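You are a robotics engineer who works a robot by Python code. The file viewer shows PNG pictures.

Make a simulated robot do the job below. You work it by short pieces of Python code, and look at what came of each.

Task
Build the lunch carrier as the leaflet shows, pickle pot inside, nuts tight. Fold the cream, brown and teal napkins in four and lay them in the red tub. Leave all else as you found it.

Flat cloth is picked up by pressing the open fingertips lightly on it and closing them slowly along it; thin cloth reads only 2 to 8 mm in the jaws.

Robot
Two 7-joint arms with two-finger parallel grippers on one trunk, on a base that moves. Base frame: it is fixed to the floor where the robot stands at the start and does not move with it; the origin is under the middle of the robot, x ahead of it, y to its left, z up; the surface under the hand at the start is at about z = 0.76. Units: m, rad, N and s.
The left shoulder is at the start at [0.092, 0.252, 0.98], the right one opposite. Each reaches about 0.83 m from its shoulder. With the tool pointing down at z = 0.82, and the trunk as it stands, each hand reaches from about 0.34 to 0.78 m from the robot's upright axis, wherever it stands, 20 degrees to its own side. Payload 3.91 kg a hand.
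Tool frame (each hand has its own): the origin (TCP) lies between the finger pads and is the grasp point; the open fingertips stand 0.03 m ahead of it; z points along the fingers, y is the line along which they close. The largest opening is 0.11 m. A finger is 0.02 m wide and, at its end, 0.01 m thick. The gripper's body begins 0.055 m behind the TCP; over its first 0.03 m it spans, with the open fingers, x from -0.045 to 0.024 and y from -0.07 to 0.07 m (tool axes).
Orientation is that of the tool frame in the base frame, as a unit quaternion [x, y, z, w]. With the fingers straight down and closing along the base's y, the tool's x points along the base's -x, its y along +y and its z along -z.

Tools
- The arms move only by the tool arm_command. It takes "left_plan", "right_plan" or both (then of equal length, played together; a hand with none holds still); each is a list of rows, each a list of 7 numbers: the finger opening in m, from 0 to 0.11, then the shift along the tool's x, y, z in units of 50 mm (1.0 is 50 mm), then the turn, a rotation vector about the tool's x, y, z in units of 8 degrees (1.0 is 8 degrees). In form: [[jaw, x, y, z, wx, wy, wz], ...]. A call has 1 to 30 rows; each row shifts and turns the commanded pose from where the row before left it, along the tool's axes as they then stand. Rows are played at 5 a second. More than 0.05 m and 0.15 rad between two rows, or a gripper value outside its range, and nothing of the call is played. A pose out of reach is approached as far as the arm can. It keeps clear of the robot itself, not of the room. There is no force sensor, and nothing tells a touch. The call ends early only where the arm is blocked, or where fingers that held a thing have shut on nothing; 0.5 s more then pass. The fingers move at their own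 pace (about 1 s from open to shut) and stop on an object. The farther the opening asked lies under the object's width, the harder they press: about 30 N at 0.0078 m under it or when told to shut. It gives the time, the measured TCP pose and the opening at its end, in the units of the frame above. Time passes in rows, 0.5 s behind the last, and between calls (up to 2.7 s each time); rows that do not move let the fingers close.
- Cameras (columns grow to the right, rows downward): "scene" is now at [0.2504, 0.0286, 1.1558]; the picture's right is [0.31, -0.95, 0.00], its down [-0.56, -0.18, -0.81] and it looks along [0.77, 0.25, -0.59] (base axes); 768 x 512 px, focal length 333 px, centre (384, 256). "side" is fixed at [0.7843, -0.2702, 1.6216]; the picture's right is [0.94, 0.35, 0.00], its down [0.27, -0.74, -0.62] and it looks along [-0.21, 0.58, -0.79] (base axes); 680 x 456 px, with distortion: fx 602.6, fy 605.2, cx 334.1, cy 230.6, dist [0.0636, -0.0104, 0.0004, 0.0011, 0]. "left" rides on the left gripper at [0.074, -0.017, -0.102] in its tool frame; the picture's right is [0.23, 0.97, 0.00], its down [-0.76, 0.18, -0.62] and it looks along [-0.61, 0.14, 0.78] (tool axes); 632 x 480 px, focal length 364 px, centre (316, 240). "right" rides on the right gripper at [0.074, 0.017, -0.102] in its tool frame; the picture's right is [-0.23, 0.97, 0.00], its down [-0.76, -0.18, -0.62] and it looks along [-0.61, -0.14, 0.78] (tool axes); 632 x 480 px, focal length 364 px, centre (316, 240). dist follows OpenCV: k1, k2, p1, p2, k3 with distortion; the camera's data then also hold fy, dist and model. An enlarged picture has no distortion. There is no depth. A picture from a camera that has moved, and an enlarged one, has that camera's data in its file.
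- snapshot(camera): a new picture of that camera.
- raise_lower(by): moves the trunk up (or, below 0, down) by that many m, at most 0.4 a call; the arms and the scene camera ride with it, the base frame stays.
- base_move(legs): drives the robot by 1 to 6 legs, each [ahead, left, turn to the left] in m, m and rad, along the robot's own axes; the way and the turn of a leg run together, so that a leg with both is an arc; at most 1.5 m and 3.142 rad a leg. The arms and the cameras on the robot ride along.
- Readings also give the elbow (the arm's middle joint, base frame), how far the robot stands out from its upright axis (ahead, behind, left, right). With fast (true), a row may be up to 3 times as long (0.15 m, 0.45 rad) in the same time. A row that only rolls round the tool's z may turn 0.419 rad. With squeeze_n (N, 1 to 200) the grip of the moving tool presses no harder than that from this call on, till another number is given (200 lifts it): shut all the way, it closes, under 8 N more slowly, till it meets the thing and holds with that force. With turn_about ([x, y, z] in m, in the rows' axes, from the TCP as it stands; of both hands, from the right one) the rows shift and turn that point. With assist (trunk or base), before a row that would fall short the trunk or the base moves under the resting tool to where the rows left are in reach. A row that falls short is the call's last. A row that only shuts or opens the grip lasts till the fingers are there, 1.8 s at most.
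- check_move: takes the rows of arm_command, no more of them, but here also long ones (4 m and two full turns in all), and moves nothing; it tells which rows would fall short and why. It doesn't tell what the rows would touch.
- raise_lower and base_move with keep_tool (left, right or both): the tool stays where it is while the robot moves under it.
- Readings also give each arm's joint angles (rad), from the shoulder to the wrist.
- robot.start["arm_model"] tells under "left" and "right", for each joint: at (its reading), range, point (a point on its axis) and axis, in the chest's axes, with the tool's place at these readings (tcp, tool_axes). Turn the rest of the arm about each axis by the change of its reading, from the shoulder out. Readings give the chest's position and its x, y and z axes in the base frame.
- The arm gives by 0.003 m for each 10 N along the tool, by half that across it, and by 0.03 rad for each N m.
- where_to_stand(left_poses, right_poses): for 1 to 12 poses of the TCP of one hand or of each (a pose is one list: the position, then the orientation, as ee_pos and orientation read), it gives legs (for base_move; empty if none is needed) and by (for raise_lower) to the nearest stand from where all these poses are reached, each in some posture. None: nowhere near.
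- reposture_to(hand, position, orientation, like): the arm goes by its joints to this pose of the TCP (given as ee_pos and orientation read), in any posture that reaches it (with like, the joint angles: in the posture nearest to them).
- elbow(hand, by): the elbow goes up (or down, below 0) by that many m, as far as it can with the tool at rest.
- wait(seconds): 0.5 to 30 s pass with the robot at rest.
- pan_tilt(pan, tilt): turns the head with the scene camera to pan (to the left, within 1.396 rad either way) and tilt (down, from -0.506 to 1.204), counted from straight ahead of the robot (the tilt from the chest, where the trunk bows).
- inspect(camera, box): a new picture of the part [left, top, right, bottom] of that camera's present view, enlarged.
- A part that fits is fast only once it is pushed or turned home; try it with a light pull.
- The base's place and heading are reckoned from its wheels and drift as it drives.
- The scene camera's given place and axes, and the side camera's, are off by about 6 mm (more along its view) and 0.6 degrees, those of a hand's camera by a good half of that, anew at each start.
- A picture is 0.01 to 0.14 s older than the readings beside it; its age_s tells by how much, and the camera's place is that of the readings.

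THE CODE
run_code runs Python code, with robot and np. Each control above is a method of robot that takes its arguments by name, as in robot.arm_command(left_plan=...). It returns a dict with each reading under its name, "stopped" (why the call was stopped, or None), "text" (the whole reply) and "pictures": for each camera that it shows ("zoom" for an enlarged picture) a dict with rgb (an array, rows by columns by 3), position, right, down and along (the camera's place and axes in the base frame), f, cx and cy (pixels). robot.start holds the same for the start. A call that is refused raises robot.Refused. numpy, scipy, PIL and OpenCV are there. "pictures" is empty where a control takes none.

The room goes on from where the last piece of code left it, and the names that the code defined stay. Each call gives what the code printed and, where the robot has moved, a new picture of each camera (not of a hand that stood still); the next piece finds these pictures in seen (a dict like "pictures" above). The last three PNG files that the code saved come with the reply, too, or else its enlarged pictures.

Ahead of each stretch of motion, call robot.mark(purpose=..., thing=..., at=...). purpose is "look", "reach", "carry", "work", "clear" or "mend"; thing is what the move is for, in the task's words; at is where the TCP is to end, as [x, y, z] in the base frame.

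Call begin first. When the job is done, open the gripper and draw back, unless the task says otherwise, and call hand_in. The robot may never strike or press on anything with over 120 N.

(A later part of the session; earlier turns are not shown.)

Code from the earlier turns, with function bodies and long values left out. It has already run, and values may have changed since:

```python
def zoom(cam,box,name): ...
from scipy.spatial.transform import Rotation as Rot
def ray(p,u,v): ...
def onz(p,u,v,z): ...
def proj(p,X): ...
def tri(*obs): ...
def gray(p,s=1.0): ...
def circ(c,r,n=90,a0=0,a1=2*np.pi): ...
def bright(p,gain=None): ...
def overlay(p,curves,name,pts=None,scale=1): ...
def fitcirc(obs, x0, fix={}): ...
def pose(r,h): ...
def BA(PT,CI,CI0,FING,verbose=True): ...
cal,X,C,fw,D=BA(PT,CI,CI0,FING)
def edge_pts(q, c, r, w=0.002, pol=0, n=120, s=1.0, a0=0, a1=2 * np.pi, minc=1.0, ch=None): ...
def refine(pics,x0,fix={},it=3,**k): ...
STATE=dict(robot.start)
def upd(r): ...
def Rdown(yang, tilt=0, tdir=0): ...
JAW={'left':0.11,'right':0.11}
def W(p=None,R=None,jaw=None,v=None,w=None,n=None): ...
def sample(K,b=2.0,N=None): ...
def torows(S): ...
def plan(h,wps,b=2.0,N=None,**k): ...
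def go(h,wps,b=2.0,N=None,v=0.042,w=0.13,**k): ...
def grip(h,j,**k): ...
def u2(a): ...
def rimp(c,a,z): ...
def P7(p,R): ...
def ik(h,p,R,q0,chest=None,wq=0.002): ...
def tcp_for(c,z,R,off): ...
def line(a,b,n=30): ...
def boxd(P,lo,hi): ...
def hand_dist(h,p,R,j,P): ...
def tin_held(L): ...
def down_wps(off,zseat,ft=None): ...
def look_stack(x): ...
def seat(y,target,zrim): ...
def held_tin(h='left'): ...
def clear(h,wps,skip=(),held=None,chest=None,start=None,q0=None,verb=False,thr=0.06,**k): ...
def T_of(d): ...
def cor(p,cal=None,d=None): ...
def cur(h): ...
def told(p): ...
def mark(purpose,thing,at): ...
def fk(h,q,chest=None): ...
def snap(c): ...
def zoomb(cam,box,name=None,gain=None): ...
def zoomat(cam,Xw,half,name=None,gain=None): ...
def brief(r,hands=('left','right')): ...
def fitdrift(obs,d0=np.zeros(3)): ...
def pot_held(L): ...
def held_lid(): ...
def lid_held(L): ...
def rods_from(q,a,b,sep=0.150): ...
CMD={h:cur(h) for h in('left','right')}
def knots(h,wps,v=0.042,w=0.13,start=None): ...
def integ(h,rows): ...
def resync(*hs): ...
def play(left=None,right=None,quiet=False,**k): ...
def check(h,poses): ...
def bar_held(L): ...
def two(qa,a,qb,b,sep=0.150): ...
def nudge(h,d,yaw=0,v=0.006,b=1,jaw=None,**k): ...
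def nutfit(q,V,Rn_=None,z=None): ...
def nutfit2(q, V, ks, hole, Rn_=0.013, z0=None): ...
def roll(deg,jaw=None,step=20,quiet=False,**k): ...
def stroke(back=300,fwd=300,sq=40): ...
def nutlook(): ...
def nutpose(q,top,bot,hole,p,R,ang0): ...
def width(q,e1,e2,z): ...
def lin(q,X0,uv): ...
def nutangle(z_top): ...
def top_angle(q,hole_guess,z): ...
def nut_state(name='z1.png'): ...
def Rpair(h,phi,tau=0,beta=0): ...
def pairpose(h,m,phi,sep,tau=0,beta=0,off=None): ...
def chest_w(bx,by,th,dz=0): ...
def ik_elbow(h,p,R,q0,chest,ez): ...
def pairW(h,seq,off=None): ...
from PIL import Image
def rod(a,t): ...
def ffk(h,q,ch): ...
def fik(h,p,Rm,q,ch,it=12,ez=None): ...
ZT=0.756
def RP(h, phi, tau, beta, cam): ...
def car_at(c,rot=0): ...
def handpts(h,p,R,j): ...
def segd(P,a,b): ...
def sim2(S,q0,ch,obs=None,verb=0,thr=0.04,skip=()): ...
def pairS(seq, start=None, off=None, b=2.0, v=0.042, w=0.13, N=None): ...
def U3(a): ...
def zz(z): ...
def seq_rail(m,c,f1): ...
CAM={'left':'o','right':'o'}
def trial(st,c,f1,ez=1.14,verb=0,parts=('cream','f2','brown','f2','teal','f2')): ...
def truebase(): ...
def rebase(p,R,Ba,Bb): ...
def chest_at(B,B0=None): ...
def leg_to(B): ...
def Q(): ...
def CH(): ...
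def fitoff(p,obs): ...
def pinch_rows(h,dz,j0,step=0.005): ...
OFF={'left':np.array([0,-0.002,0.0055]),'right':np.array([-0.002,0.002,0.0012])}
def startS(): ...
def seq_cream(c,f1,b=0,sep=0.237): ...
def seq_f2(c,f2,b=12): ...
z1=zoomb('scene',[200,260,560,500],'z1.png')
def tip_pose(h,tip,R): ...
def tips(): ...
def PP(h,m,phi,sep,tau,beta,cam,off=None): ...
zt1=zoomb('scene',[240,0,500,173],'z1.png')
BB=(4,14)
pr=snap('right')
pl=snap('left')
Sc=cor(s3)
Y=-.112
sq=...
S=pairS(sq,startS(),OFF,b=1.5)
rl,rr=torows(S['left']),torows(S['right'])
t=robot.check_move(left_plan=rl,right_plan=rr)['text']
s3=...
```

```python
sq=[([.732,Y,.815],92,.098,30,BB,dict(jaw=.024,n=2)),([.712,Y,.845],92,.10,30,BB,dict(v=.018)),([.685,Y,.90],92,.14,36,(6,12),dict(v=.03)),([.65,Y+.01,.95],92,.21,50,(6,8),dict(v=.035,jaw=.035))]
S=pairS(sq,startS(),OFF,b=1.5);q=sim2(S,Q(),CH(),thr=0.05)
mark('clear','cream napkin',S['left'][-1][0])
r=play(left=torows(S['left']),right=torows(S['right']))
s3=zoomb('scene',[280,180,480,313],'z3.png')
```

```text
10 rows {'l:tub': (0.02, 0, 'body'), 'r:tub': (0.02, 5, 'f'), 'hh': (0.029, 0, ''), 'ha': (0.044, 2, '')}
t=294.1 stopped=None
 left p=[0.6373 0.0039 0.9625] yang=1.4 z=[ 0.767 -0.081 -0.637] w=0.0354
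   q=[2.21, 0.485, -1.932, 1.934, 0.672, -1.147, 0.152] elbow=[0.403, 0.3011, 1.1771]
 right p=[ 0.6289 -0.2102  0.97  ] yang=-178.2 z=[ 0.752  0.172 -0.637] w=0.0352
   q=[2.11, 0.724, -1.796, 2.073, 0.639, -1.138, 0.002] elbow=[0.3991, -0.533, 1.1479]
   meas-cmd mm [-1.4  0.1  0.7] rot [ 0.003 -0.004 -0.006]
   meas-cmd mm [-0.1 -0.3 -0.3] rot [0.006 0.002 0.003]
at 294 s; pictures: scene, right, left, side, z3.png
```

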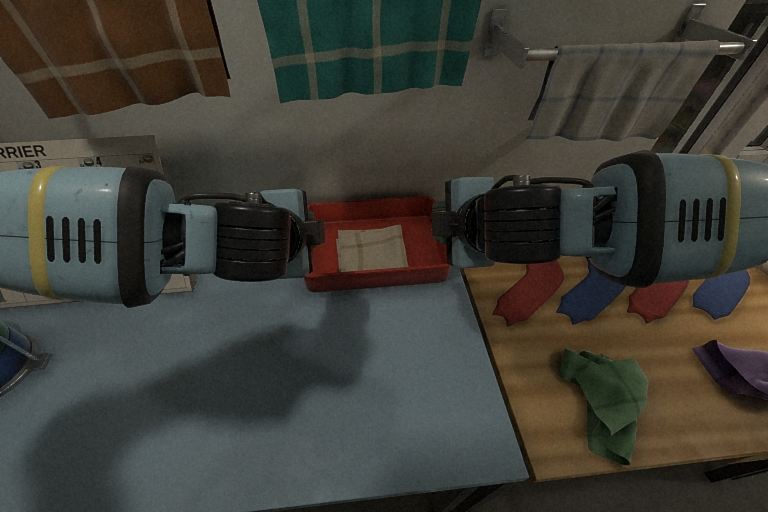

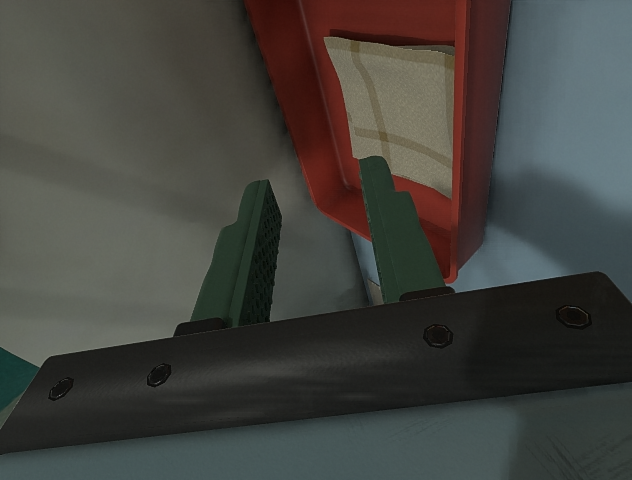

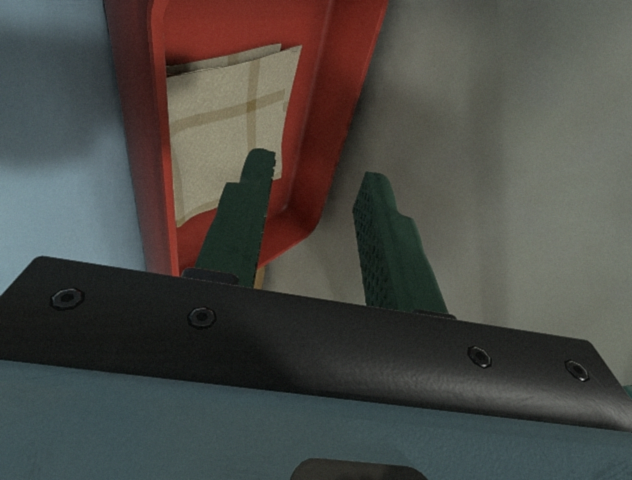

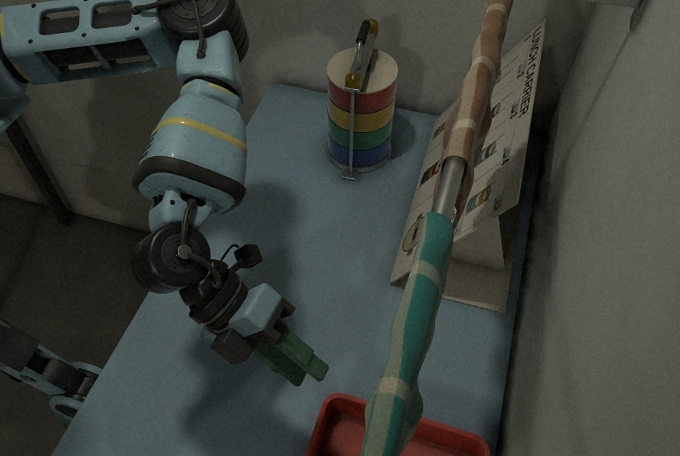

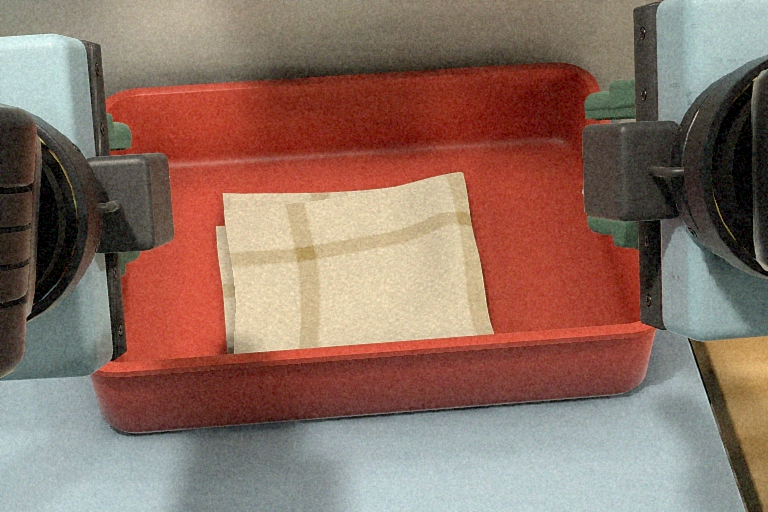

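```python
a=zoomb('left',[130,20,330,250],'z1.png');b=zoomb('right',[290,10,490,220],'z2.png');Sc=cor(s3)
for nm,uv in dict(topFL=(223,193),lowFL=(216,227),FR=(463,172),Lside=(235,353),Rside=(493,333)).items(): print(nm,np.round(onz(Sc,*uv,0.764),4))
print('tub base corners',np.round(onz(Sc,125,433,0.756),4),np.round(onz(cor(z1),238,70,0.756),4))
```

```text
topFL [ 0.8521 -0.0203  0.764 ]
lowFL [ 0.8214 -0.0172  0.764 ]
FR [ 0.8629 -0.1729  0.764 ]
Lside [ 0.7187 -0.0322  0.764 ]
Rside [ 0.7251 -0.1777  0.764 ]
tub base corners [0.6724 0.026  0.756 ] [0.6725 0.0282 0.756 ]
at 294 s; pictures: z1.png, z2.png
```

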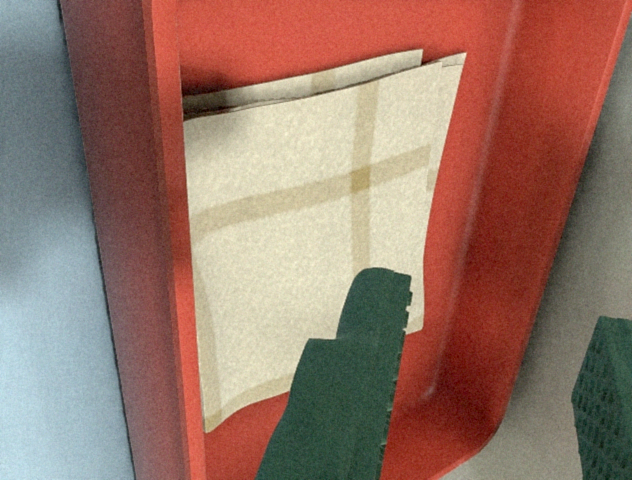

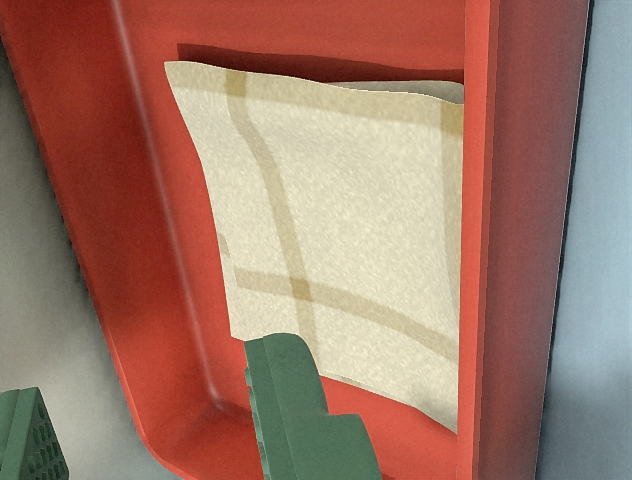

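```python
DEP={'left':0.0,'right':0.0}
zb1=zoomb('scene',[0,0,270,180],'z1.png');zb2=zoomb('side',[400,0,560,250],'z2.png')
p0s=dict(robot.start['pictures']['scene']);p0s['cam']='scene';p0s['ep']=0
Image.fromarray(bright(p0s)[0:90,240:540]).resize((1200,360),Image.LANCZOS).save('z3.png')
```

```text
at 294 s; pictures: z1.png, z2.png, z3.png
```

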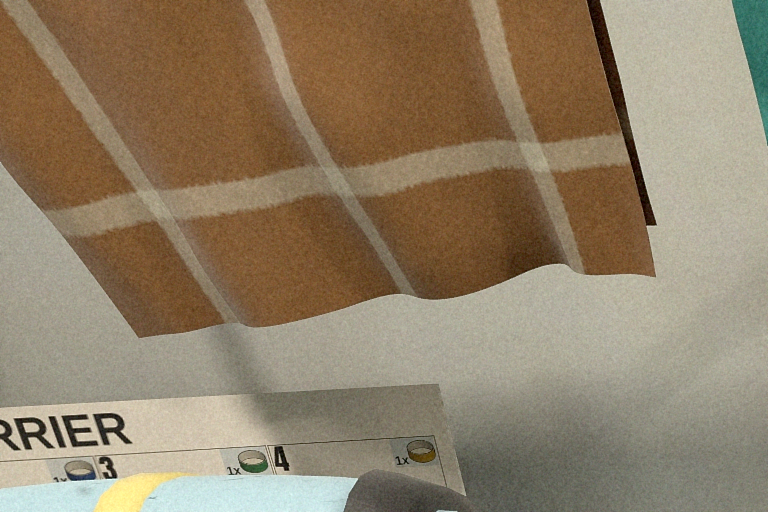

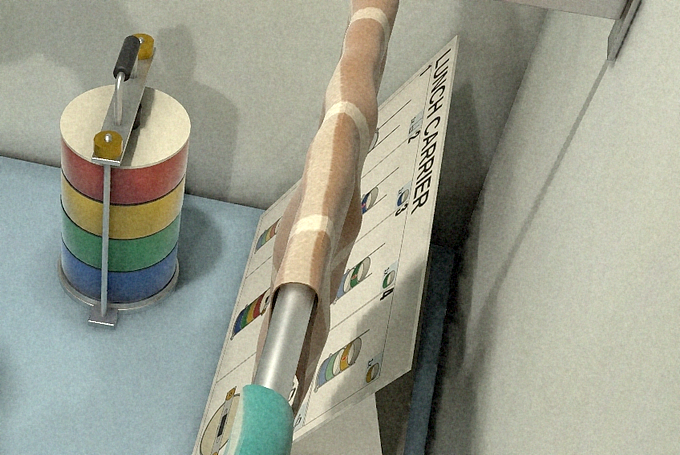

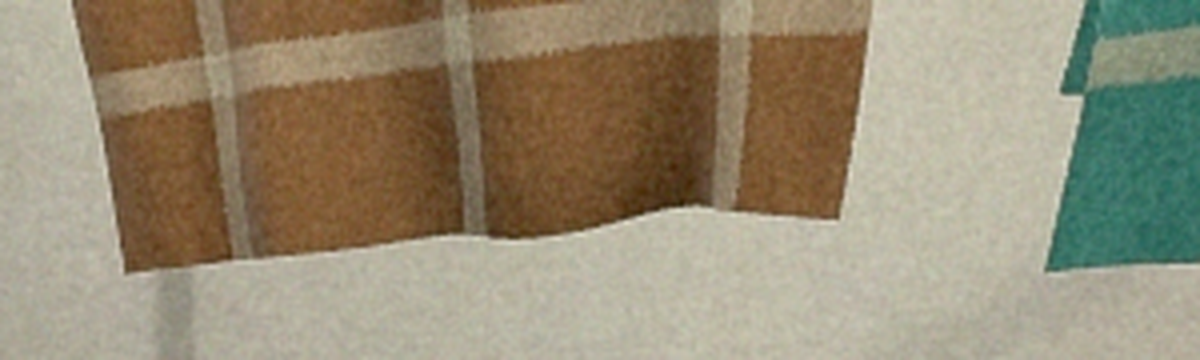

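```python
A=cor(zb1);P0=cor(p0s)
def s0(u,v): return (240+u/4,v/4)
BR={}
for nm,uv,uv0 in(('L',(139,338),(124,272)),('s1',(234,323),(242,258)),('s2',(408,294),(474,235)),('s3',(577,271),(725,208)),('R',(656,277),(839,218))):
    BR[nm]=tri((A,*uv),(P0,*s0(*uv0)));print(nm,BR[nm])
def onx(p,u,v,x):
    o=p['position'];d=ray(p,u,v);d=d[1] if isinstance(d,tuple) else d
    return o+d*(x-o[0])/d[0]
for x in(.765,.775,.785): print('back R',np.round(onx(A,656,225,x),4))
print(np.round(tri((A,656,225),(cor(zb2),305,400))[0],4))
At=cor(zt1);print('teal L',tri((At,121,311),(P0,*s0(1046,271))));
for x in(.755,.765,.775): print('teal R',np.round(onx(At,655,260,x),4))
print('leaflet top right',np.round(tri((A,439,384),(cor(zb2),412,370))[0],4))
```

```text
L (array([0.7441, 0.3536, 1.0973]), [0.0003, 0.0003])
s1 (array([0.745 , 0.3039, 1.103 ]), [0.0002, 0.0002])
s2 (array([0.7525, 0.2168, 1.1116]), [0.0003, 0.0003])
s3 (array([0.7494, 0.1281, 1.1215]), [0.0007, 0.0007])
R (array([0.7462, 0.09  , 1.1193]), [0.0001, 0.0001])
back R [0.765  0.0889 1.137 ]
back R [0.775  0.0926 1.1337]
back R [0.785  0.0963 1.1304]
[0.7784 0.1068 1.1428]
teal L (array([0.7549, 0.0247, 1.1055]), [0.0004, 0.0004])
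teal R [ 0.755  -0.2419  1.1236]
teal R [ 0.765  -0.2447  1.1199]
teal R [ 0.775  -0.2475  1.1162]
leaflet top right [0.8393 0.2818 1.0228]
at 294 s; pictures: none, as the robot has not moved
```

```python
def rail_pose(h,H,hem,a=38,back=0,yaw=0,dz=0.022,dn=0.013):
    # H: hem point; hem: unit vector along the hem toward +y
    R=RP(h,90+yaw,90+a,0,'o');x=R.apply([1,0,0])*(1 if h=='left' else -1)
    rollax=R.apply([0,0,1]);ang=np.arcsin(np.dot(hem,[0,0,1]))
    R=Rot.from_rotvec(np.array([np.cos(np.radians(yaw)),np.sin(np.radians(yaw)),0])*ang)*R
    z=R.apply([0,0,1]);n=R.apply([0,1,0]);n=n if n[2]>0 else -n
    return np.array(H)+dz*z+dn*n+OFF[h]-(0.03+back)*z,R
HB={'left':np.array([0.7445,0.333,1.0995]),'right':np.array([0.7475,0.111,1.1205])}
HT={'left':np.array([0.756,0.004,1.107]),'right':np.array([0.763,-0.224,1.12])}
def railW(H,back,**k):
    hem=H['left']-H['right'];hem/=np.linalg.norm(hem);yaw=k.pop('yaw',{'left':0,'right':0})
    return {h:W(*rail_pose(h,H[h],hem,back=back,yaw=yaw[h]),**k) for h in CAM}
def seq_z(H,cy,sep=.24,x0=.47):
    y=(H['left'][1]+H['right'][1])/2
    return [railW(H,.07,jaw=.05),railW(H,0),([.66,y,1.12],90,.225,110,0),([.55,y*.8+cy*.2,1.12],90,.23,70,0),([.47,y*.3+cy*.7,1.09],91,sep,35,0),([x0-.03,cy,1.03],91.5,sep,22,0),([x0+.01,cy,1.015],91.5,sep,20,0),([x0+.165,cy,.90],91.5,sep,15,0),([x0+.09,cy,.85],91.5,sep,30,0),([x0+.02,cy,.78],91.5,sep,45,0),([x0-.02,cy,.82],91.5,sep,40,0)]
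def seq_f2b(cy,xc=.62,Y=-.1):
    o=np.array([0,0,0]);m=[xc-.065,cy,ZT]
    return [([xc-.08,cy,.83],150,.2,5,(20,5)),(m,181.5,.1,0,(35,6)),([m[0],cy,.84],181.5,.1,0,(30,6)),([m[0]-.01,cy,.93],181.5,.1,0,(12,6)),([.58,cy*.5+Y*.5,.975],135,.1,20,(12,6)),([.64,Y,.975],95,.1,52,(12,6)),([.74,Y,.972],92,.1,68,(12,6)),([.82,Y,.95],92,.1,66,(12,6)),([.848,Y,.905],92,.1,60,(12,6)),([.765,Y,.84],92,.1,40,(12,6)),([.733,Y,.815],92,.1,30,(12,6)),([.685,Y,.9],92,.14,36,(12,6)),([.65,Y,.95],92,.21,50,6)]
def trial2(st,cy,Y=-.1,verb=0):
    B=np.array([st[0],st[1],np.radians(st[2])]);ch=chest_at(B);q=Q();start={h:(*rebase(*CMD[h],truebase(),B),JAW[h]) for h in CAM}
    for nm,sq in(('brown',seq_z(HB,cy)),('f2',seq_f2b(cy,Y=Y)),('teal',seq_z(HT,cy)),('f2',seq_f2b(cy,Y=Y))):
        S=pairS(sq,start,OFF);print(nm,end=' ');q=sim2(S,q,ch,None,verb,thr=0.015,skip=('hang',));start={h:S[h][-1] for h in S}
for st,cy in(((0.052,-0.098,2.2),-.06),((0.07,-0.04,4),-.03),((0.06,-0.05,7),-.02),((0.07,-0.08,9),-.03)):
    print('--',st,cy);trial2(st,cy,-.09)
```

```text
-- (0.052, -0.098, 2.2) -0.06
brown 41 rows {'lerr': (-0.004, 23, ''), 'lmarg': (0.03, 24, 'j4'), 'rstep': (-0.665, 12, ''), 'rerr': (-0.081, 28, ''), 'rmarg': (0.03, 35, 'j2')}
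f2 48 rows {'lmarg': (0.035, 0, 'j4'), 'rstep': (-0.423, 17, ''), 'rerr': (-0.015, 9, ''), 'rmarg': (0.03, 15, 'j2'), 'r:tub': (0.011, 44, 'f'), 'ha': (-0.018, 16, '')}
teal 41 rows {'lmarg': (0.035, 41, 'j4'), 'rstep': (-0.534, 22, ''), 'rerr': (-0.082, 28, ''), 'rmarg': (0.03, 35, 'j2')}
f2 48 rows {'lmarg': (0.03, 20, 'j6'), 'rstep': (-0.423, 17, ''), 'rerr': (-0.015, 9, ''), 'rmarg': (0.03, 15, 'j2'), 'r:tub': (0.011, 44, 'f'), 'ha': (-0.018, 16, '')}
-- (0.07, -0.04, 4) -0.03
brown 41 rows {'lerr': (-0.018, 22, ''), 'lmarg': (0.03, 25, 'j4'), 'rerr': (-0.009, 41, ''), 'rmarg': (0.03, 41, 'j4')}
f2 48 rows {'lmarg': (0.055, 0, 'j4'), 'rerr': (-0.009, 0, ''), 'rmarg': (0.03, 1, 'j4'), 'r:tub': (0.011, 44, 'f')}
teal 41 rows {'lmarg': (0.03, 26, 'j6'), 'rerr': (-0.038, 21, ''), 'rmarg': (0.03, 41, 'j4')}
f2 48 rows {'lmarg': (0.03, 20, 'j6'), 'rerr': (-0.009, 0, ''), 'rmarg': (0.03, 1, 'j4'), 'r:tub': (0.011, 44, 'f')}
-- (0.06, -0.05, 7) -0.02
brown 41 rows {'lmarg': (0.03, 23, 'j4'), 'rerr': (-0.003, 41, ''), 'rmarg': (0.03, 41, 'j4')}
f2 48 rows {'lmarg': (0.087, 0, 'j4'), 'rerr': (-0.003, 0, ''), 'rmarg': (0.03, 0, 'j4'), 'r:tub': (0.011, 44, 'f')}
teal 41 rows {'lmarg': (0.087, 41, 'j4'), 'rerr': (-0.038, 21, ''), 'rmarg': (0.03, 41, 'j4')}
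f2 48 rows {'lmarg': (0.03, 20, 'j6'), 'rerr': (-0.003, 0, ''), 'rmarg': (0.03, 0, 'j4'), 'r:tub': (0.011, 44, 'f')}
-- (0.07, -0.08, 9) -0.03
brown 41 rows {'lmarg': (0.041, 23, 'j4'), 'rstep': (-0.507, 19, ''), 'rerr': (-0.004, 41, ''), 'rmarg': (0.03, 41, 'j4')}
f2 48 rows {'lmarg': (0.059, 0, 'j4'), 'rerr': (-0.004, 0, ''), 'rmarg': (0.03, 1, 'j4'), 'r:tub': (0.011, 44, 'f')}
teal 41 rows {'lmarg': (0.059, 41, 'j4'), 'rerr': (-0.039, 21, ''), 'rmarg': (0.03, 41, 'j4')}
f2 48 rows {'lmarg': (0.03, 20, 'j6'), 'rerr': (-0.004, 0, ''), 'rmarg': (0.03, 1, 'j4'), 'r:tub': (0.011, 44, 'f')}
at 294 s; pictures: none, as the robot has not moved
```

```python
def seq_z(H,cy,sep=.24,x0=.475):
    y=(H['left'][1]+H['right'][1])/2
    return [railW(H,.07,jaw=.05),railW(H,0),([.68,y,1.12],90,.225,100,0),([.60,y*.8+cy*.2,1.11],90,.23,55,0),([.51,y*.3+cy*.7,1.08],91,sep,25,0),([x0-.025,cy,1.03],91.5,sep,17,0),([x0+.01,cy,1.015],91.5,sep,17,0),([x0+.165,cy,.90],91.5,sep,15,0),([x0+.09,cy,.85],91.5,sep,28,0),([x0+.02,cy,.78],91.5,sep,40,0),([x0-.01,cy,.81],91.5,sep,30,0)]
for st,cy in(((0.06,-0.05,7),-.02),((0.055,-0.04,5),-.02),((0.05,-0.06,8),-.02),((0.05,-0.03,4),-.02),((0.06,-0.03,3),-.01)):
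    print('--',st,cy);trial2(st,cy,-.09)
```

```text
-- (0.06, -0.05, 7) -0.02
brown 42 rows {'lmarg': (0.03, 26, 'j1'), 'rmarg': (0.03, 26, 'j6')}
f2 47 rows {'lmarg': (0.175, 0, 'j3'), 'rmarg': (0.102, 0, 'j4'), 'r:tub': (0.011, 43, 'f')}
teal 42 rows {'lmarg': (0.183, 12, 'j3'), 'rmarg': (0.03, 27, 'j6')}
f2 47 rows {'lmarg': (0.197, 0, 'j4'), 'rmarg': (0.102, 0, 'j4'), 'r:tub': (0.011, 43, 'f')}
-- (0.055, -0.04, 5) -0.02
brown 42 rows {'lmarg': (0.054, 26, 'j1'), 'rmarg': (0.03, 23, 'j6')}
f2 47 rows {'lmarg': (0.196, 0, 'j4'), 'rmarg': (0.124, 0, 'j4'), 'r:tub': (0.011, 43, 'f')}
teal 42 rows {'lmarg': (0.189, 12, 'j3'), 'rmarg': (0.03, 27, 'j6')}
f2 47 rows {'lmarg': (0.196, 0, 'j4'), 'rmarg': (0.124, 0, 'j4'), 'r:tub': (0.011, 43, 'f')}
-- (0.05, -0.06, 8) -0.02
brown 42 rows {'lmarg': (0.03, 26, 'j1'), 'rmarg': (0.03, 23, 'j6')}
f2 47 rows {'lmarg': (0.151, 0, 'j3'), 'rmarg': (0.132, 0, 'j4'), 'r:tub': (0.011, 43, 'f')}
teal 42 rows {'lmarg': (0.186, 12, 'j3'), 'rmarg': (0.03, 27, 'j6')}
f2 47 rows {'rmarg': (0.132, 0, 'j4'), 'r:tub': (0.011, 43, 'f')}
-- (0.05, -0.03, 4) -0.02
brown 42 rows {'lmarg': (0.074, 26, 'j1'), 'rmarg': (0.03, 26, 'j6')}
f2 47 rows {'rmarg': (0.134, 0, 'j4'), 'r:tub': (0.011, 43, 'f')}
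teal 42 rows {'lmarg': (0.188, 12, 'j3'), 'rmarg': (0.03, 27, 'j6')}
f2 47 rows {'rmarg': (0.134, 0, 'j4'), 'r:tub': (0.011, 43, 'f')}
-- (0.06, -0.03, 3) -0.01
brown 42 rows {'lmarg': (0.079, 26, 'j1'), 'rmarg': (0.03, 26, 'j6')}
f2 47 rows {'lmarg': (0.154, 0, 'j4'), 'rmarg': (0.138, 0, 'j4'), 'r:tub': (0.011, 43, 'f')}
teal 42 rows {'lmarg': (0.154, 42, 'j4'), 'rmarg': (0.03, 27, 'j6')}
f2 47 rows {'lmarg': (0.154, 0, 'j4'), 'rmarg': (0.138, 0, 'j4'), 'r:tub': (0.011, 43, 'f')}
at 294 s; pictures: none, as the robot has not moved
```

```python
zl=zoomb('scene',[440,400,600,507]);LM={'tabNR':X['tabNR'] if 'tabNR' in X else np.array([0.3302,-0.3055,0.757]),'creamFL':onz(cor(s3),223,193,0.764),'creamFR':onz(cor(s3),463,172,0.766),'tealL':np.array([0.7549,0.0247,1.1055])}
for k in BR: LM['br'+k]=BR[k][0]
B2_=np.array([0.055,-0.03,np.radians(3.5)]);leg=leg_to(B2_);print(leg)
mark('reach','brown napkin',rebase(*CMD['left'],truebase(),B2_)[0])
r=upd(robot.base_move(legs=[leg]));print(r['stopped'],truebase());resync()
za=zoomb('scene',[30,0,390,240],'z1.png');zb=zoomb('scene',[340,200,620,500],'z2.png')
for k,v in LM.items(): print(k,np.round(proj(cor(za),v)[0]),np.round(proj(cor(zb),v)[0]))
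```

```text
[0.0062, 0.0678, 0.0226]
None [ 0.0532 -0.0282  0.0554]
tabNR [1185. 1029.] [564. 482.]
creamFL [735. 489.] [204.  50.]
creamFR [868. 480.] [310.  43.]
tealL [659. 218.] [ 143. -167.]
brL [175. 245.] [-244. -145.]
brs1 [245. 235.] [-188. -153.]
brs2 [374. 215.] [ -85. -169.]
brs3 [501. 200.] [  17. -181.]
brR [558. 204.] [  62. -178.]
at 296 s; pictures: scene, right, left, side, z1.png, z2.png
```

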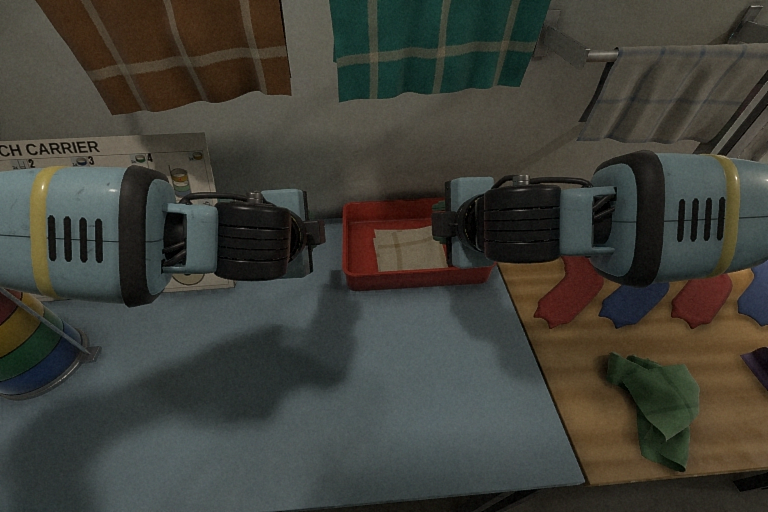

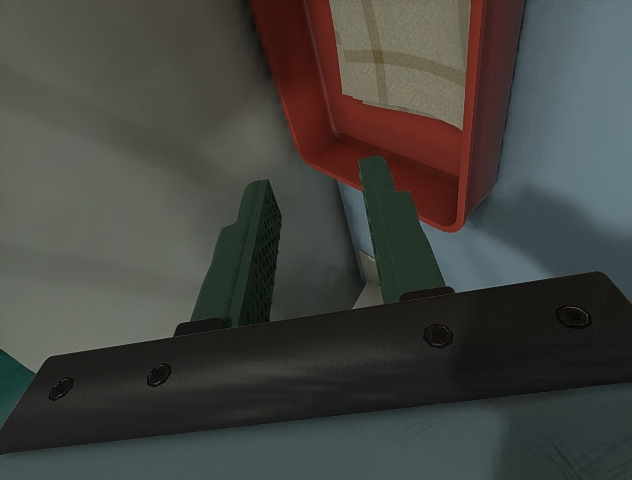

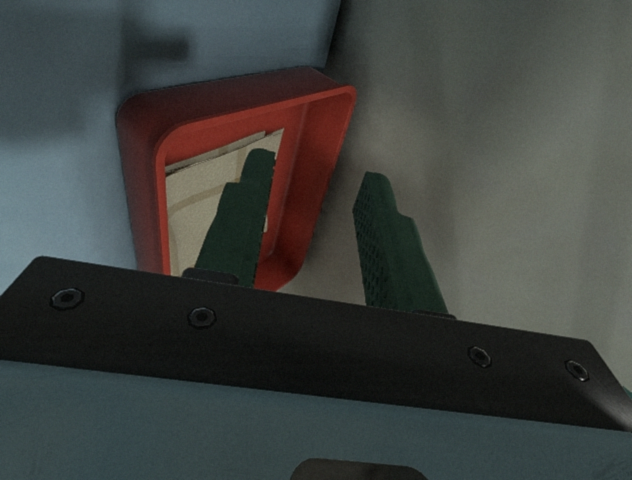

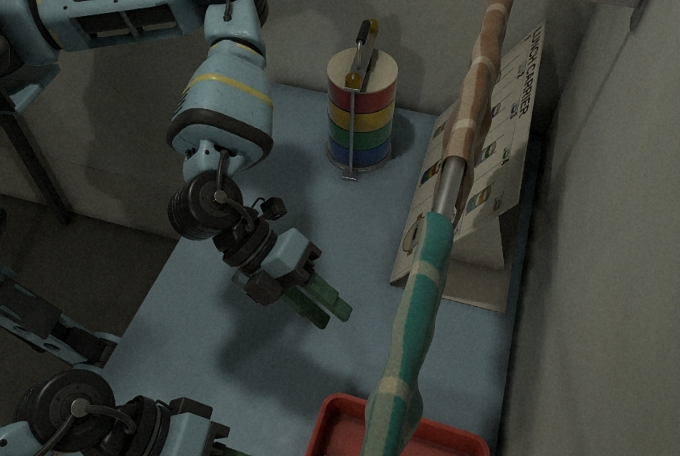

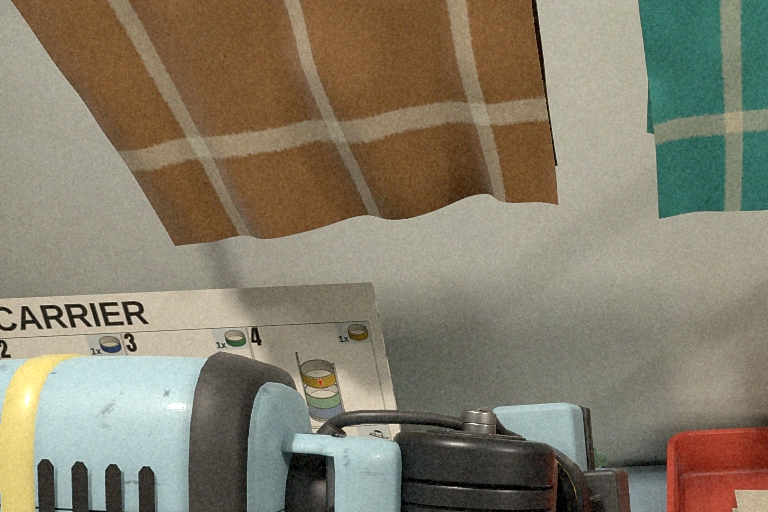

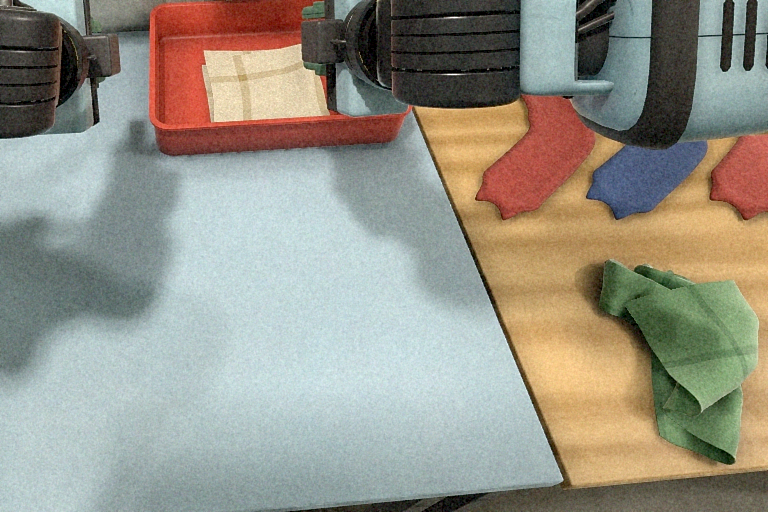

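```python
sq=[([.665,.11,1.0],90,.222,90,2,dict(jaw=.045)),railW(HB,.05,jaw=.05)]
S=pairS(sq,startS(),OFF,b=2.5);q=sim2(S,Q(),CH(),thr=0.05,verb=4)
S2=pairS([railW(HB,0,v=.012)],{h:S[h][-1] for h in S},OFF);sim2(S2,q,CH(),thr=0.05)
rl,rr=torows(S['left']),torows(S['right'])
t=robot.check_move(left_plan=rl,right_plan=rr)['text'];print(t)
if 'every row' in t:
    mark('reach','brown napkin',S['left'][-1][0])
    r=play(left=rl,right=rr)
```

```text
0 l [0.64 0.09 0.96] q[ 2.2  0.5 -1.9  1.9  0.7 -1.1  0.2] el[0.4  0.38 1.18] r [ 0.63 -0.13  0.97] q[ 2.1  0.7 -1.8  2.1  0.6 -1.1 -0. ] el[ 0.41 -0.46  1.15]
4 l [0.64 0.16 0.99] q[ 2.2  0.7 -2.   2.1  0.1 -1.2  0.3] el[0.36 0.44 1.16] r [ 0.63 -0.06  0.99] q[ 2.   0.5 -1.8  2.   0.2 -1.5  0.2] el[ 0.45 -0.38  1.12]
8 l [0.65 0.25 1.02] q[ 2.1  0.9 -2.1  2.  -0.6 -1.2  0.5] el[0.32 0.49 1.13] r [0.65 0.03 1.02] q[ 2.   0.1 -2.   1.7 -0.2 -1.7  0.3] el[ 0.47 -0.27  1.11]
12 l [0.69 0.32 1.07] q[ 2.   0.9 -2.   1.7 -1.  -1.4  0.9] el[0.32 0.48 1.11] r [0.69 0.1  1.09] q[ 2.  -0.2 -2.1  1.2 -0.5 -1.6  0.4] el[ 0.45 -0.17  1.11]
13 l [0.69 0.33 1.08] q[ 2.   0.9 -2.   1.6 -1.  -1.4  1. ] el[0.32 0.48 1.11] r [0.69 0.11 1.1 ] q[ 2.  -0.2 -2.1  1.1 -0.5 -1.6  0.4] el[ 0.45 -0.16  1.11]
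13 rows {'l:hang': (0.024, 13, 'f'), 'r:hang': (0.017, 13, 'f')}
6 rows {'l:hang': (0.009, 6, 'f'), 'rmarg': (0.169, 6, 'j2'), 'r:hang': (0.0, 3, 'f')}
every row is in reach
t=299.3 stopped=None
 left p=[0.6902 0.328  1.0798] yang=172.9 z=[0.786 0.055 0.616] w=0.0484
   q=[1.969, 0.873, -2.002, 1.648, -1.037, -1.375, 0.97] elbow=[0.319, 0.481, 1.1071]
 right p=[0.6915 0.1093 1.0969] yang=-7.0 z=[0.79  0.057 0.61 ] w=0.0483
   q=[2.005, -0.194, -2.072, 1.121, -0.513, -1.627, 0.422] elbow=[0.446, -0.164, 1.1109]
   meas-cmd mm [-0.6 -0.6  0.2] rot [ 0.    -0.004 -0.004]
   meas-cmd mm [-0.3 -1.3  0.6] rot [ 0.     0.004 -0.001]
at 299 s; pictures: scene, right, left, side
```

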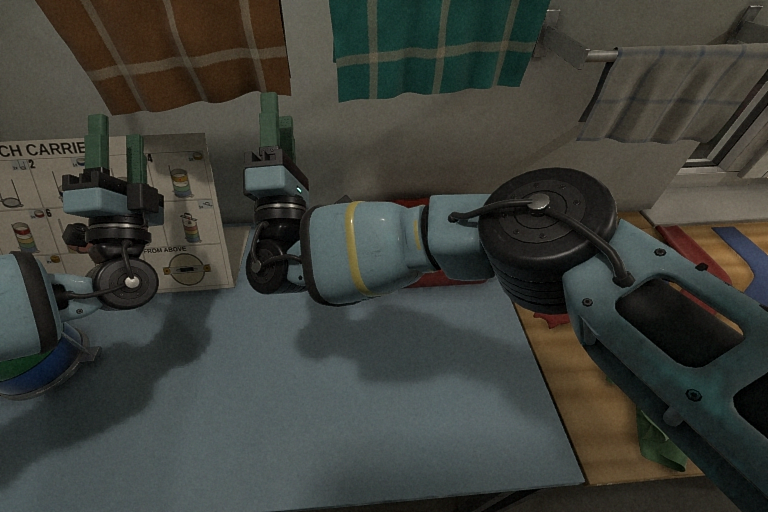

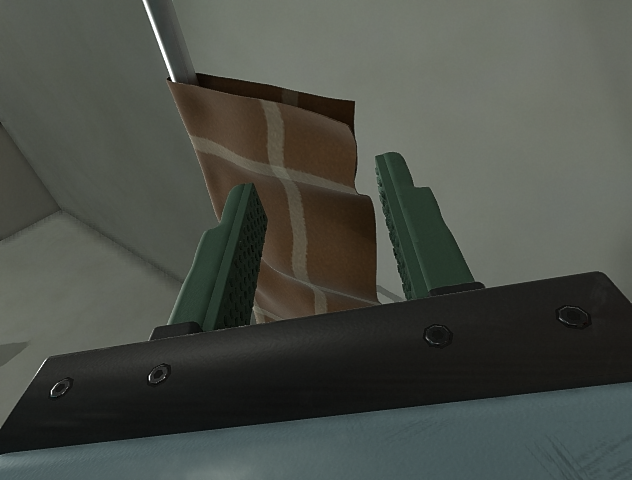

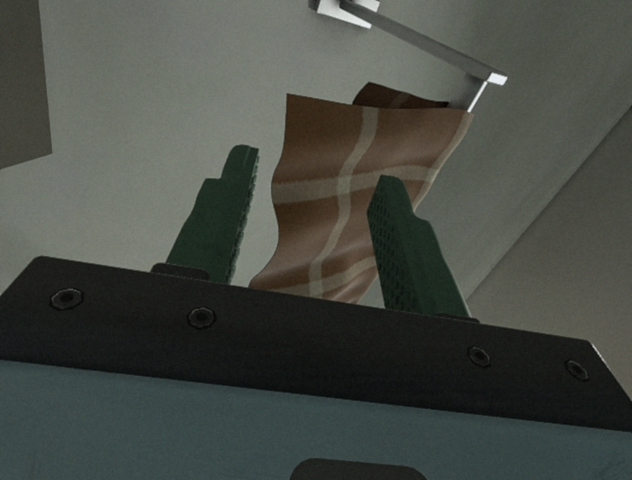

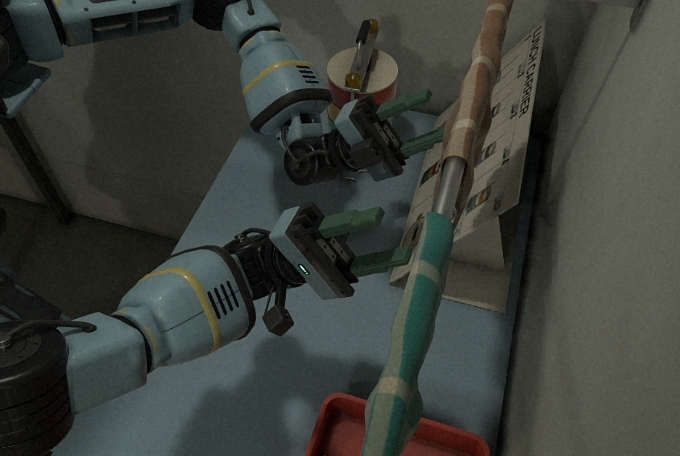

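```python
pl=snap('left');pr=snap('right');ps=zoomb('scene',[60,40,330,220],'z3.png')
for k in('L','s1'): print(k,np.round(proj(cor(pl),BR[k][0])[0],1))
for k in('R','s3'): print(k,np.round(proj(cor(pr),BR[k][0])[0],1))
a=zoomb('left',[220,60,420,212],'z1.png');b=zoomb('right',[250,70,450,222],'z2.png')
```

```text
L [284.5  89.6]
s1 [267.5 190.8]
R [342.5 110.3]
s3 [350.4 179.9]
at 299 s; pictures: z3.png, z1.png, z2.png
```

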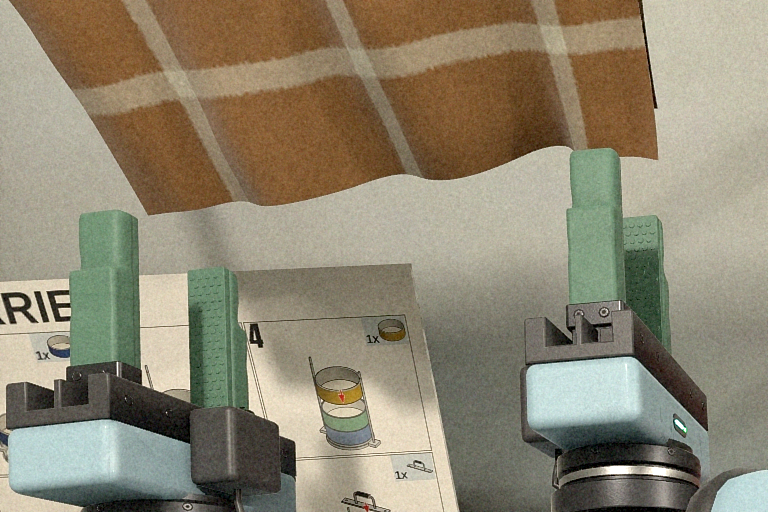

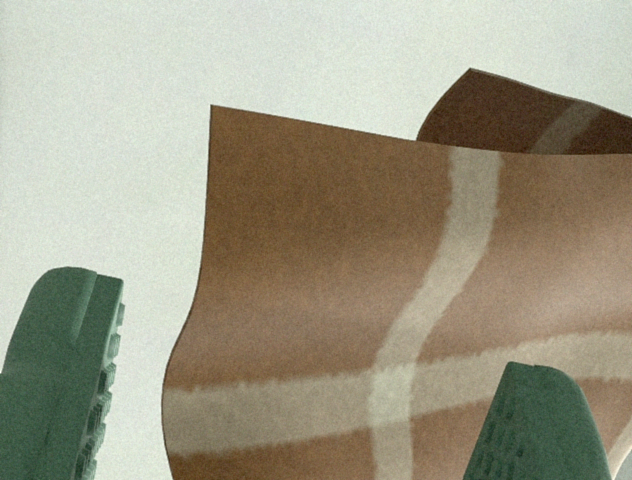

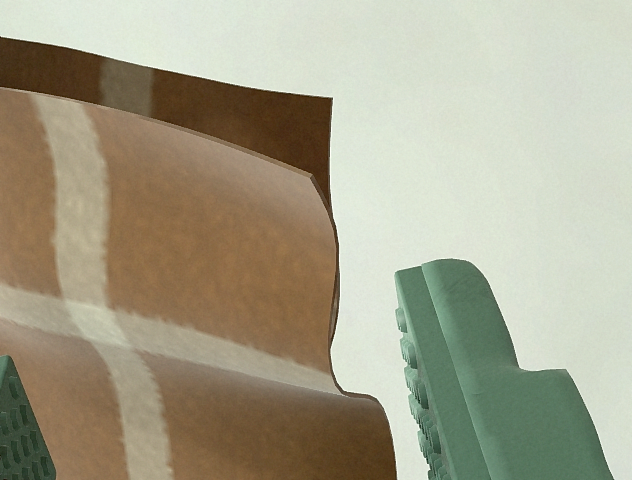

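```python
A,Bc,Sc=cor(a),cor(b),cor(ps)
# corners as seen by each hand together with the scene camera
cL=tri((A,211,104),(Sc,147,215));cR=tri((Bc,311,174),(Sc,658,159));bR=tri((Bc,332,98),(Sc,657,108))
print(cL,cR,bR)
print('s1',tri((A,163,420),(Sc,240,201)),'s3',tri((Bc,335,383),(Sc,580,150)))
print('offs L',fitoff(pl,[(BR['L'][0],220+211/3.16,60+104/3.16),(BR['s1'][0],220+163/3.16,60+420/3.16)]))
print('offs R',fitoff(pr,[(BR['R'][0],250+311/3.16,70+174/3.16),(BR['s3'][0],250+335/3.16,70+383/3.16)]))
for h,uvs in(('left',[(109,211),(213,268)]),('right',[(595,149),(640,215)])):
    p,R=cur(h);j=STATE[h+'_width']
    for s in(1,-1):
        P=p+R.apply([0,s*(j/2+.005),.033]);print(h,np.round(P,4),np.round(proj(Sc,P)[0]),uvs)
    print(h,'corner in tool',np.round(R.inv().apply((cL if h=='left' else cR)[0]-p),4))
```

```text
(array([0.7427, 0.3529, 1.0977]), [0.0, 0.0]) (array([0.7473, 0.0934, 1.1179]), [0.0033, 0.0033]) (array([0.7754, 0.0957, 1.1324]), [0.0034, 0.0034])
s1 (array([0.7431, 0.3035, 1.104 ]), [0.0003, 0.0003]) s3 (array([0.7516, 0.1323, 1.1207]), [0.0033, 0.0033])
offs L (array([ 0.3,  1.1, -1.8]), array([ 1. ,  0.2, -1.2, -0.2]))
offs R (array([-0.2, -6.5,  2.3]), array([ 0.4, -0. , -0.4,  0. ]))
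left [0.698  0.3321 1.123 ] [109. 202.] [(109, 211), (213, 268)]
left [0.7342 0.3276 1.0773] [211. 260.] [(109, 211), (213, 268)]
left corner in tool [ 0.0233 -0.0165  0.0536]
right [0.7355 0.109  1.0941] [628. 220.] [(595, 149), (640, 215)]
right [0.6998 0.1134 1.14  ] [580. 154.] [(595, 149), (640, 215)]
right corner in tool [0.0177 0.0188 0.056 ]
at 299 s; pictures: none, as the robot has not moved
```

```python
def nvec(R):
    n=R.apply([0,1,0]);return n if n[2]>0 else -n
pl_,Rl=CMD['left'];pr_,Rr=CMD['right']
tl=pl_+0.047*Rl.apply([0,0,1])-0.002*nvec(Rl)+[0,.002,0];tr=pr_+0.044*Rr.apply([0,0,1])-0.006*nvec(Rr)+[0,.005,0]
mark('reach','brown napkin',tl)
r=play(left=plan('left',[W(tl,jaw=.046,v=.012)],N=5),right=plan('right',[W(tr-0.025*Rr.apply([0,0,1]),v=.012),W(tr,jaw=.046,v=.012)],N=5))
a=zoomb('left',[190,70,450,268],'z1.png');b=zoomb('right',[190,70,450,268],'z2.png')
```

```text
t=300.9 stopped=None
 left p=[0.729  0.333  1.1072] yang=173.0 z=[0.788 0.055 0.613] w=0.0454
   q=[1.997, 0.817, -1.955, 1.513, -1.004, -1.267, 1.011] elbow=[0.3342, 0.4681, 1.115]
 right p=[0.7297 0.1165 1.1193] yang=-7.2 z=[0.789 0.056 0.612] w=0.0453
   q=[2.002, -0.248, -2.042, 0.908, -0.513, -1.468, 0.469] elbow=[0.44, -0.1471, 1.1108]
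   meas-cmd mm [-0.1 -0.2  0.3] rot [ 0.001 -0.001 -0.003]
   meas-cmd mm [-0.4 -1.2  0.7] rot [-0.001  0.001 -0.004]
at 301 s; pictures: scene, right, left, side, z1.png, z2.png
```

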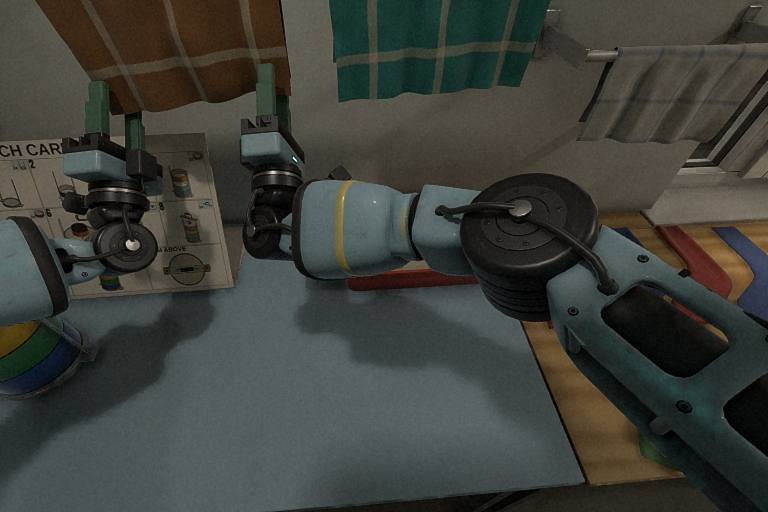

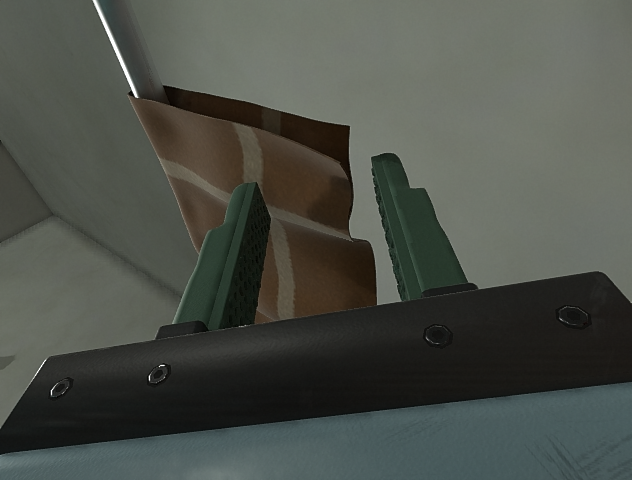

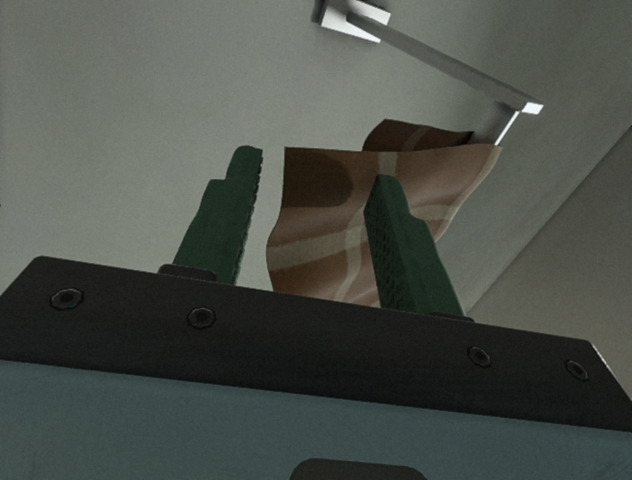

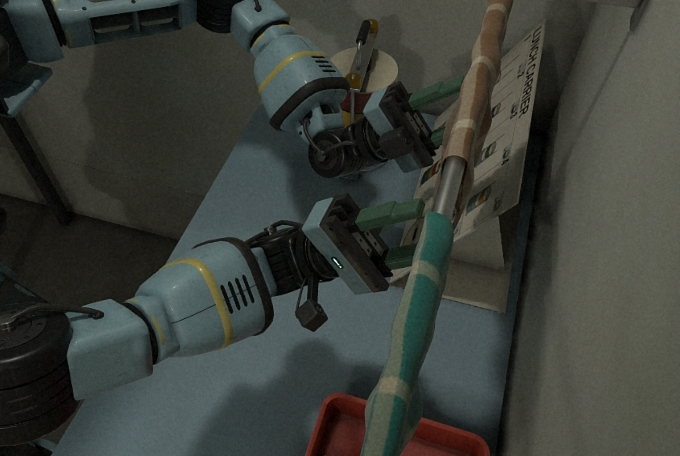

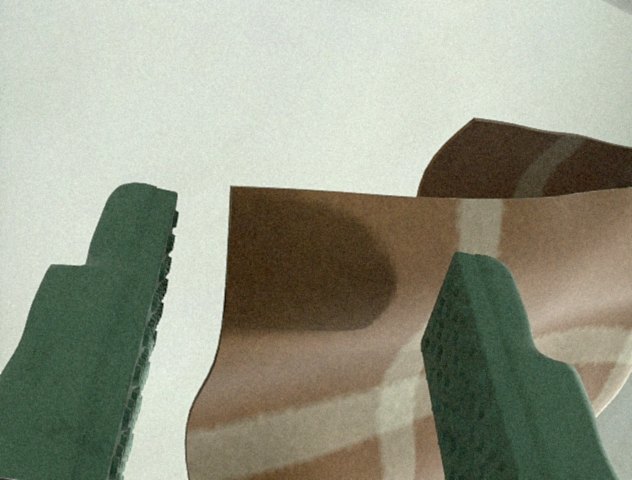

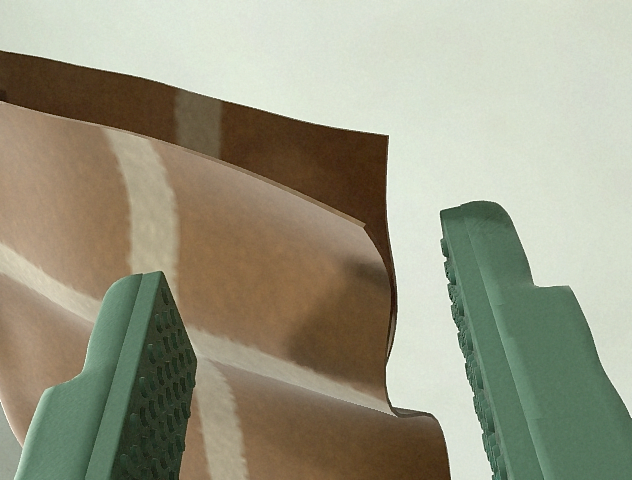

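```python
A2,B2c=cor(a),cor(b)
for h,obs_ in(('left',((A,211,104),(A2,230,186))),('right',((Bc,311,174),(B2c,364,224))),('right',((Bc,332,98),(B2c,389,136)))):
    P=tri(*obs_);p,R=cur(h);print(h,P,np.round(R.inv().apply(P[0]-p),4))
```

```text
left (array([0.7465, 0.3517, 1.101 ]), [0.0002, 0.0002]) [ 0.0193 -0.0142  0.0111]
right (array([0.7476, 0.0972, 1.1181]), [0.0001, 0.0001]) [0.019  0.0134 0.0123]
right (array([0.7774, 0.1003, 1.1336]), [0.0, 0.0]) [0.0173 0.0193 0.0454]
at 301 s; pictures: none, as the robot has not moved
```

```python
mark('work','brown napkin',CMD['left'][0])
rows=[[j,0,0,0,0,0,0] for j in(.03,.014,0)]
r=play(left=rows,right=rows)
a=zoomb('left',[190,70,450,268],'z1.png');b=zoomb('right',[190,70,450,268],'z2.png');ps=zoomb('scene',[60,20,330,200],'z3.png')
```

```text
t=307.1 stopped=None
 left p=[0.7291 0.333  1.1073] yang=173.0 z=[0.788 0.055 0.613] w=0.0018
   q=[1.998, 0.817, -1.955, 1.513, -1.004, -1.267, 1.011] elbow=[0.3342, 0.4681, 1.115]
 right p=[0.7297 0.1165 1.1193] yang=-7.2 z=[0.789 0.056 0.612] w=0.0018
   q=[2.002, -0.248, -2.042, 0.909, -0.513, -1.468, 0.469] elbow=[0.44, -0.1471, 1.1108]
   meas-cmd mm [ 0.  -0.2  0.4] rot [ 0.001 -0.001 -0.003]
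   meas-cmd mm [-0.4 -1.2  0.7] rot [-0.001  0.001 -0.004]
at 307 s; pictures: scene, right, left, side, z1.png, z2.png, z3.png
```

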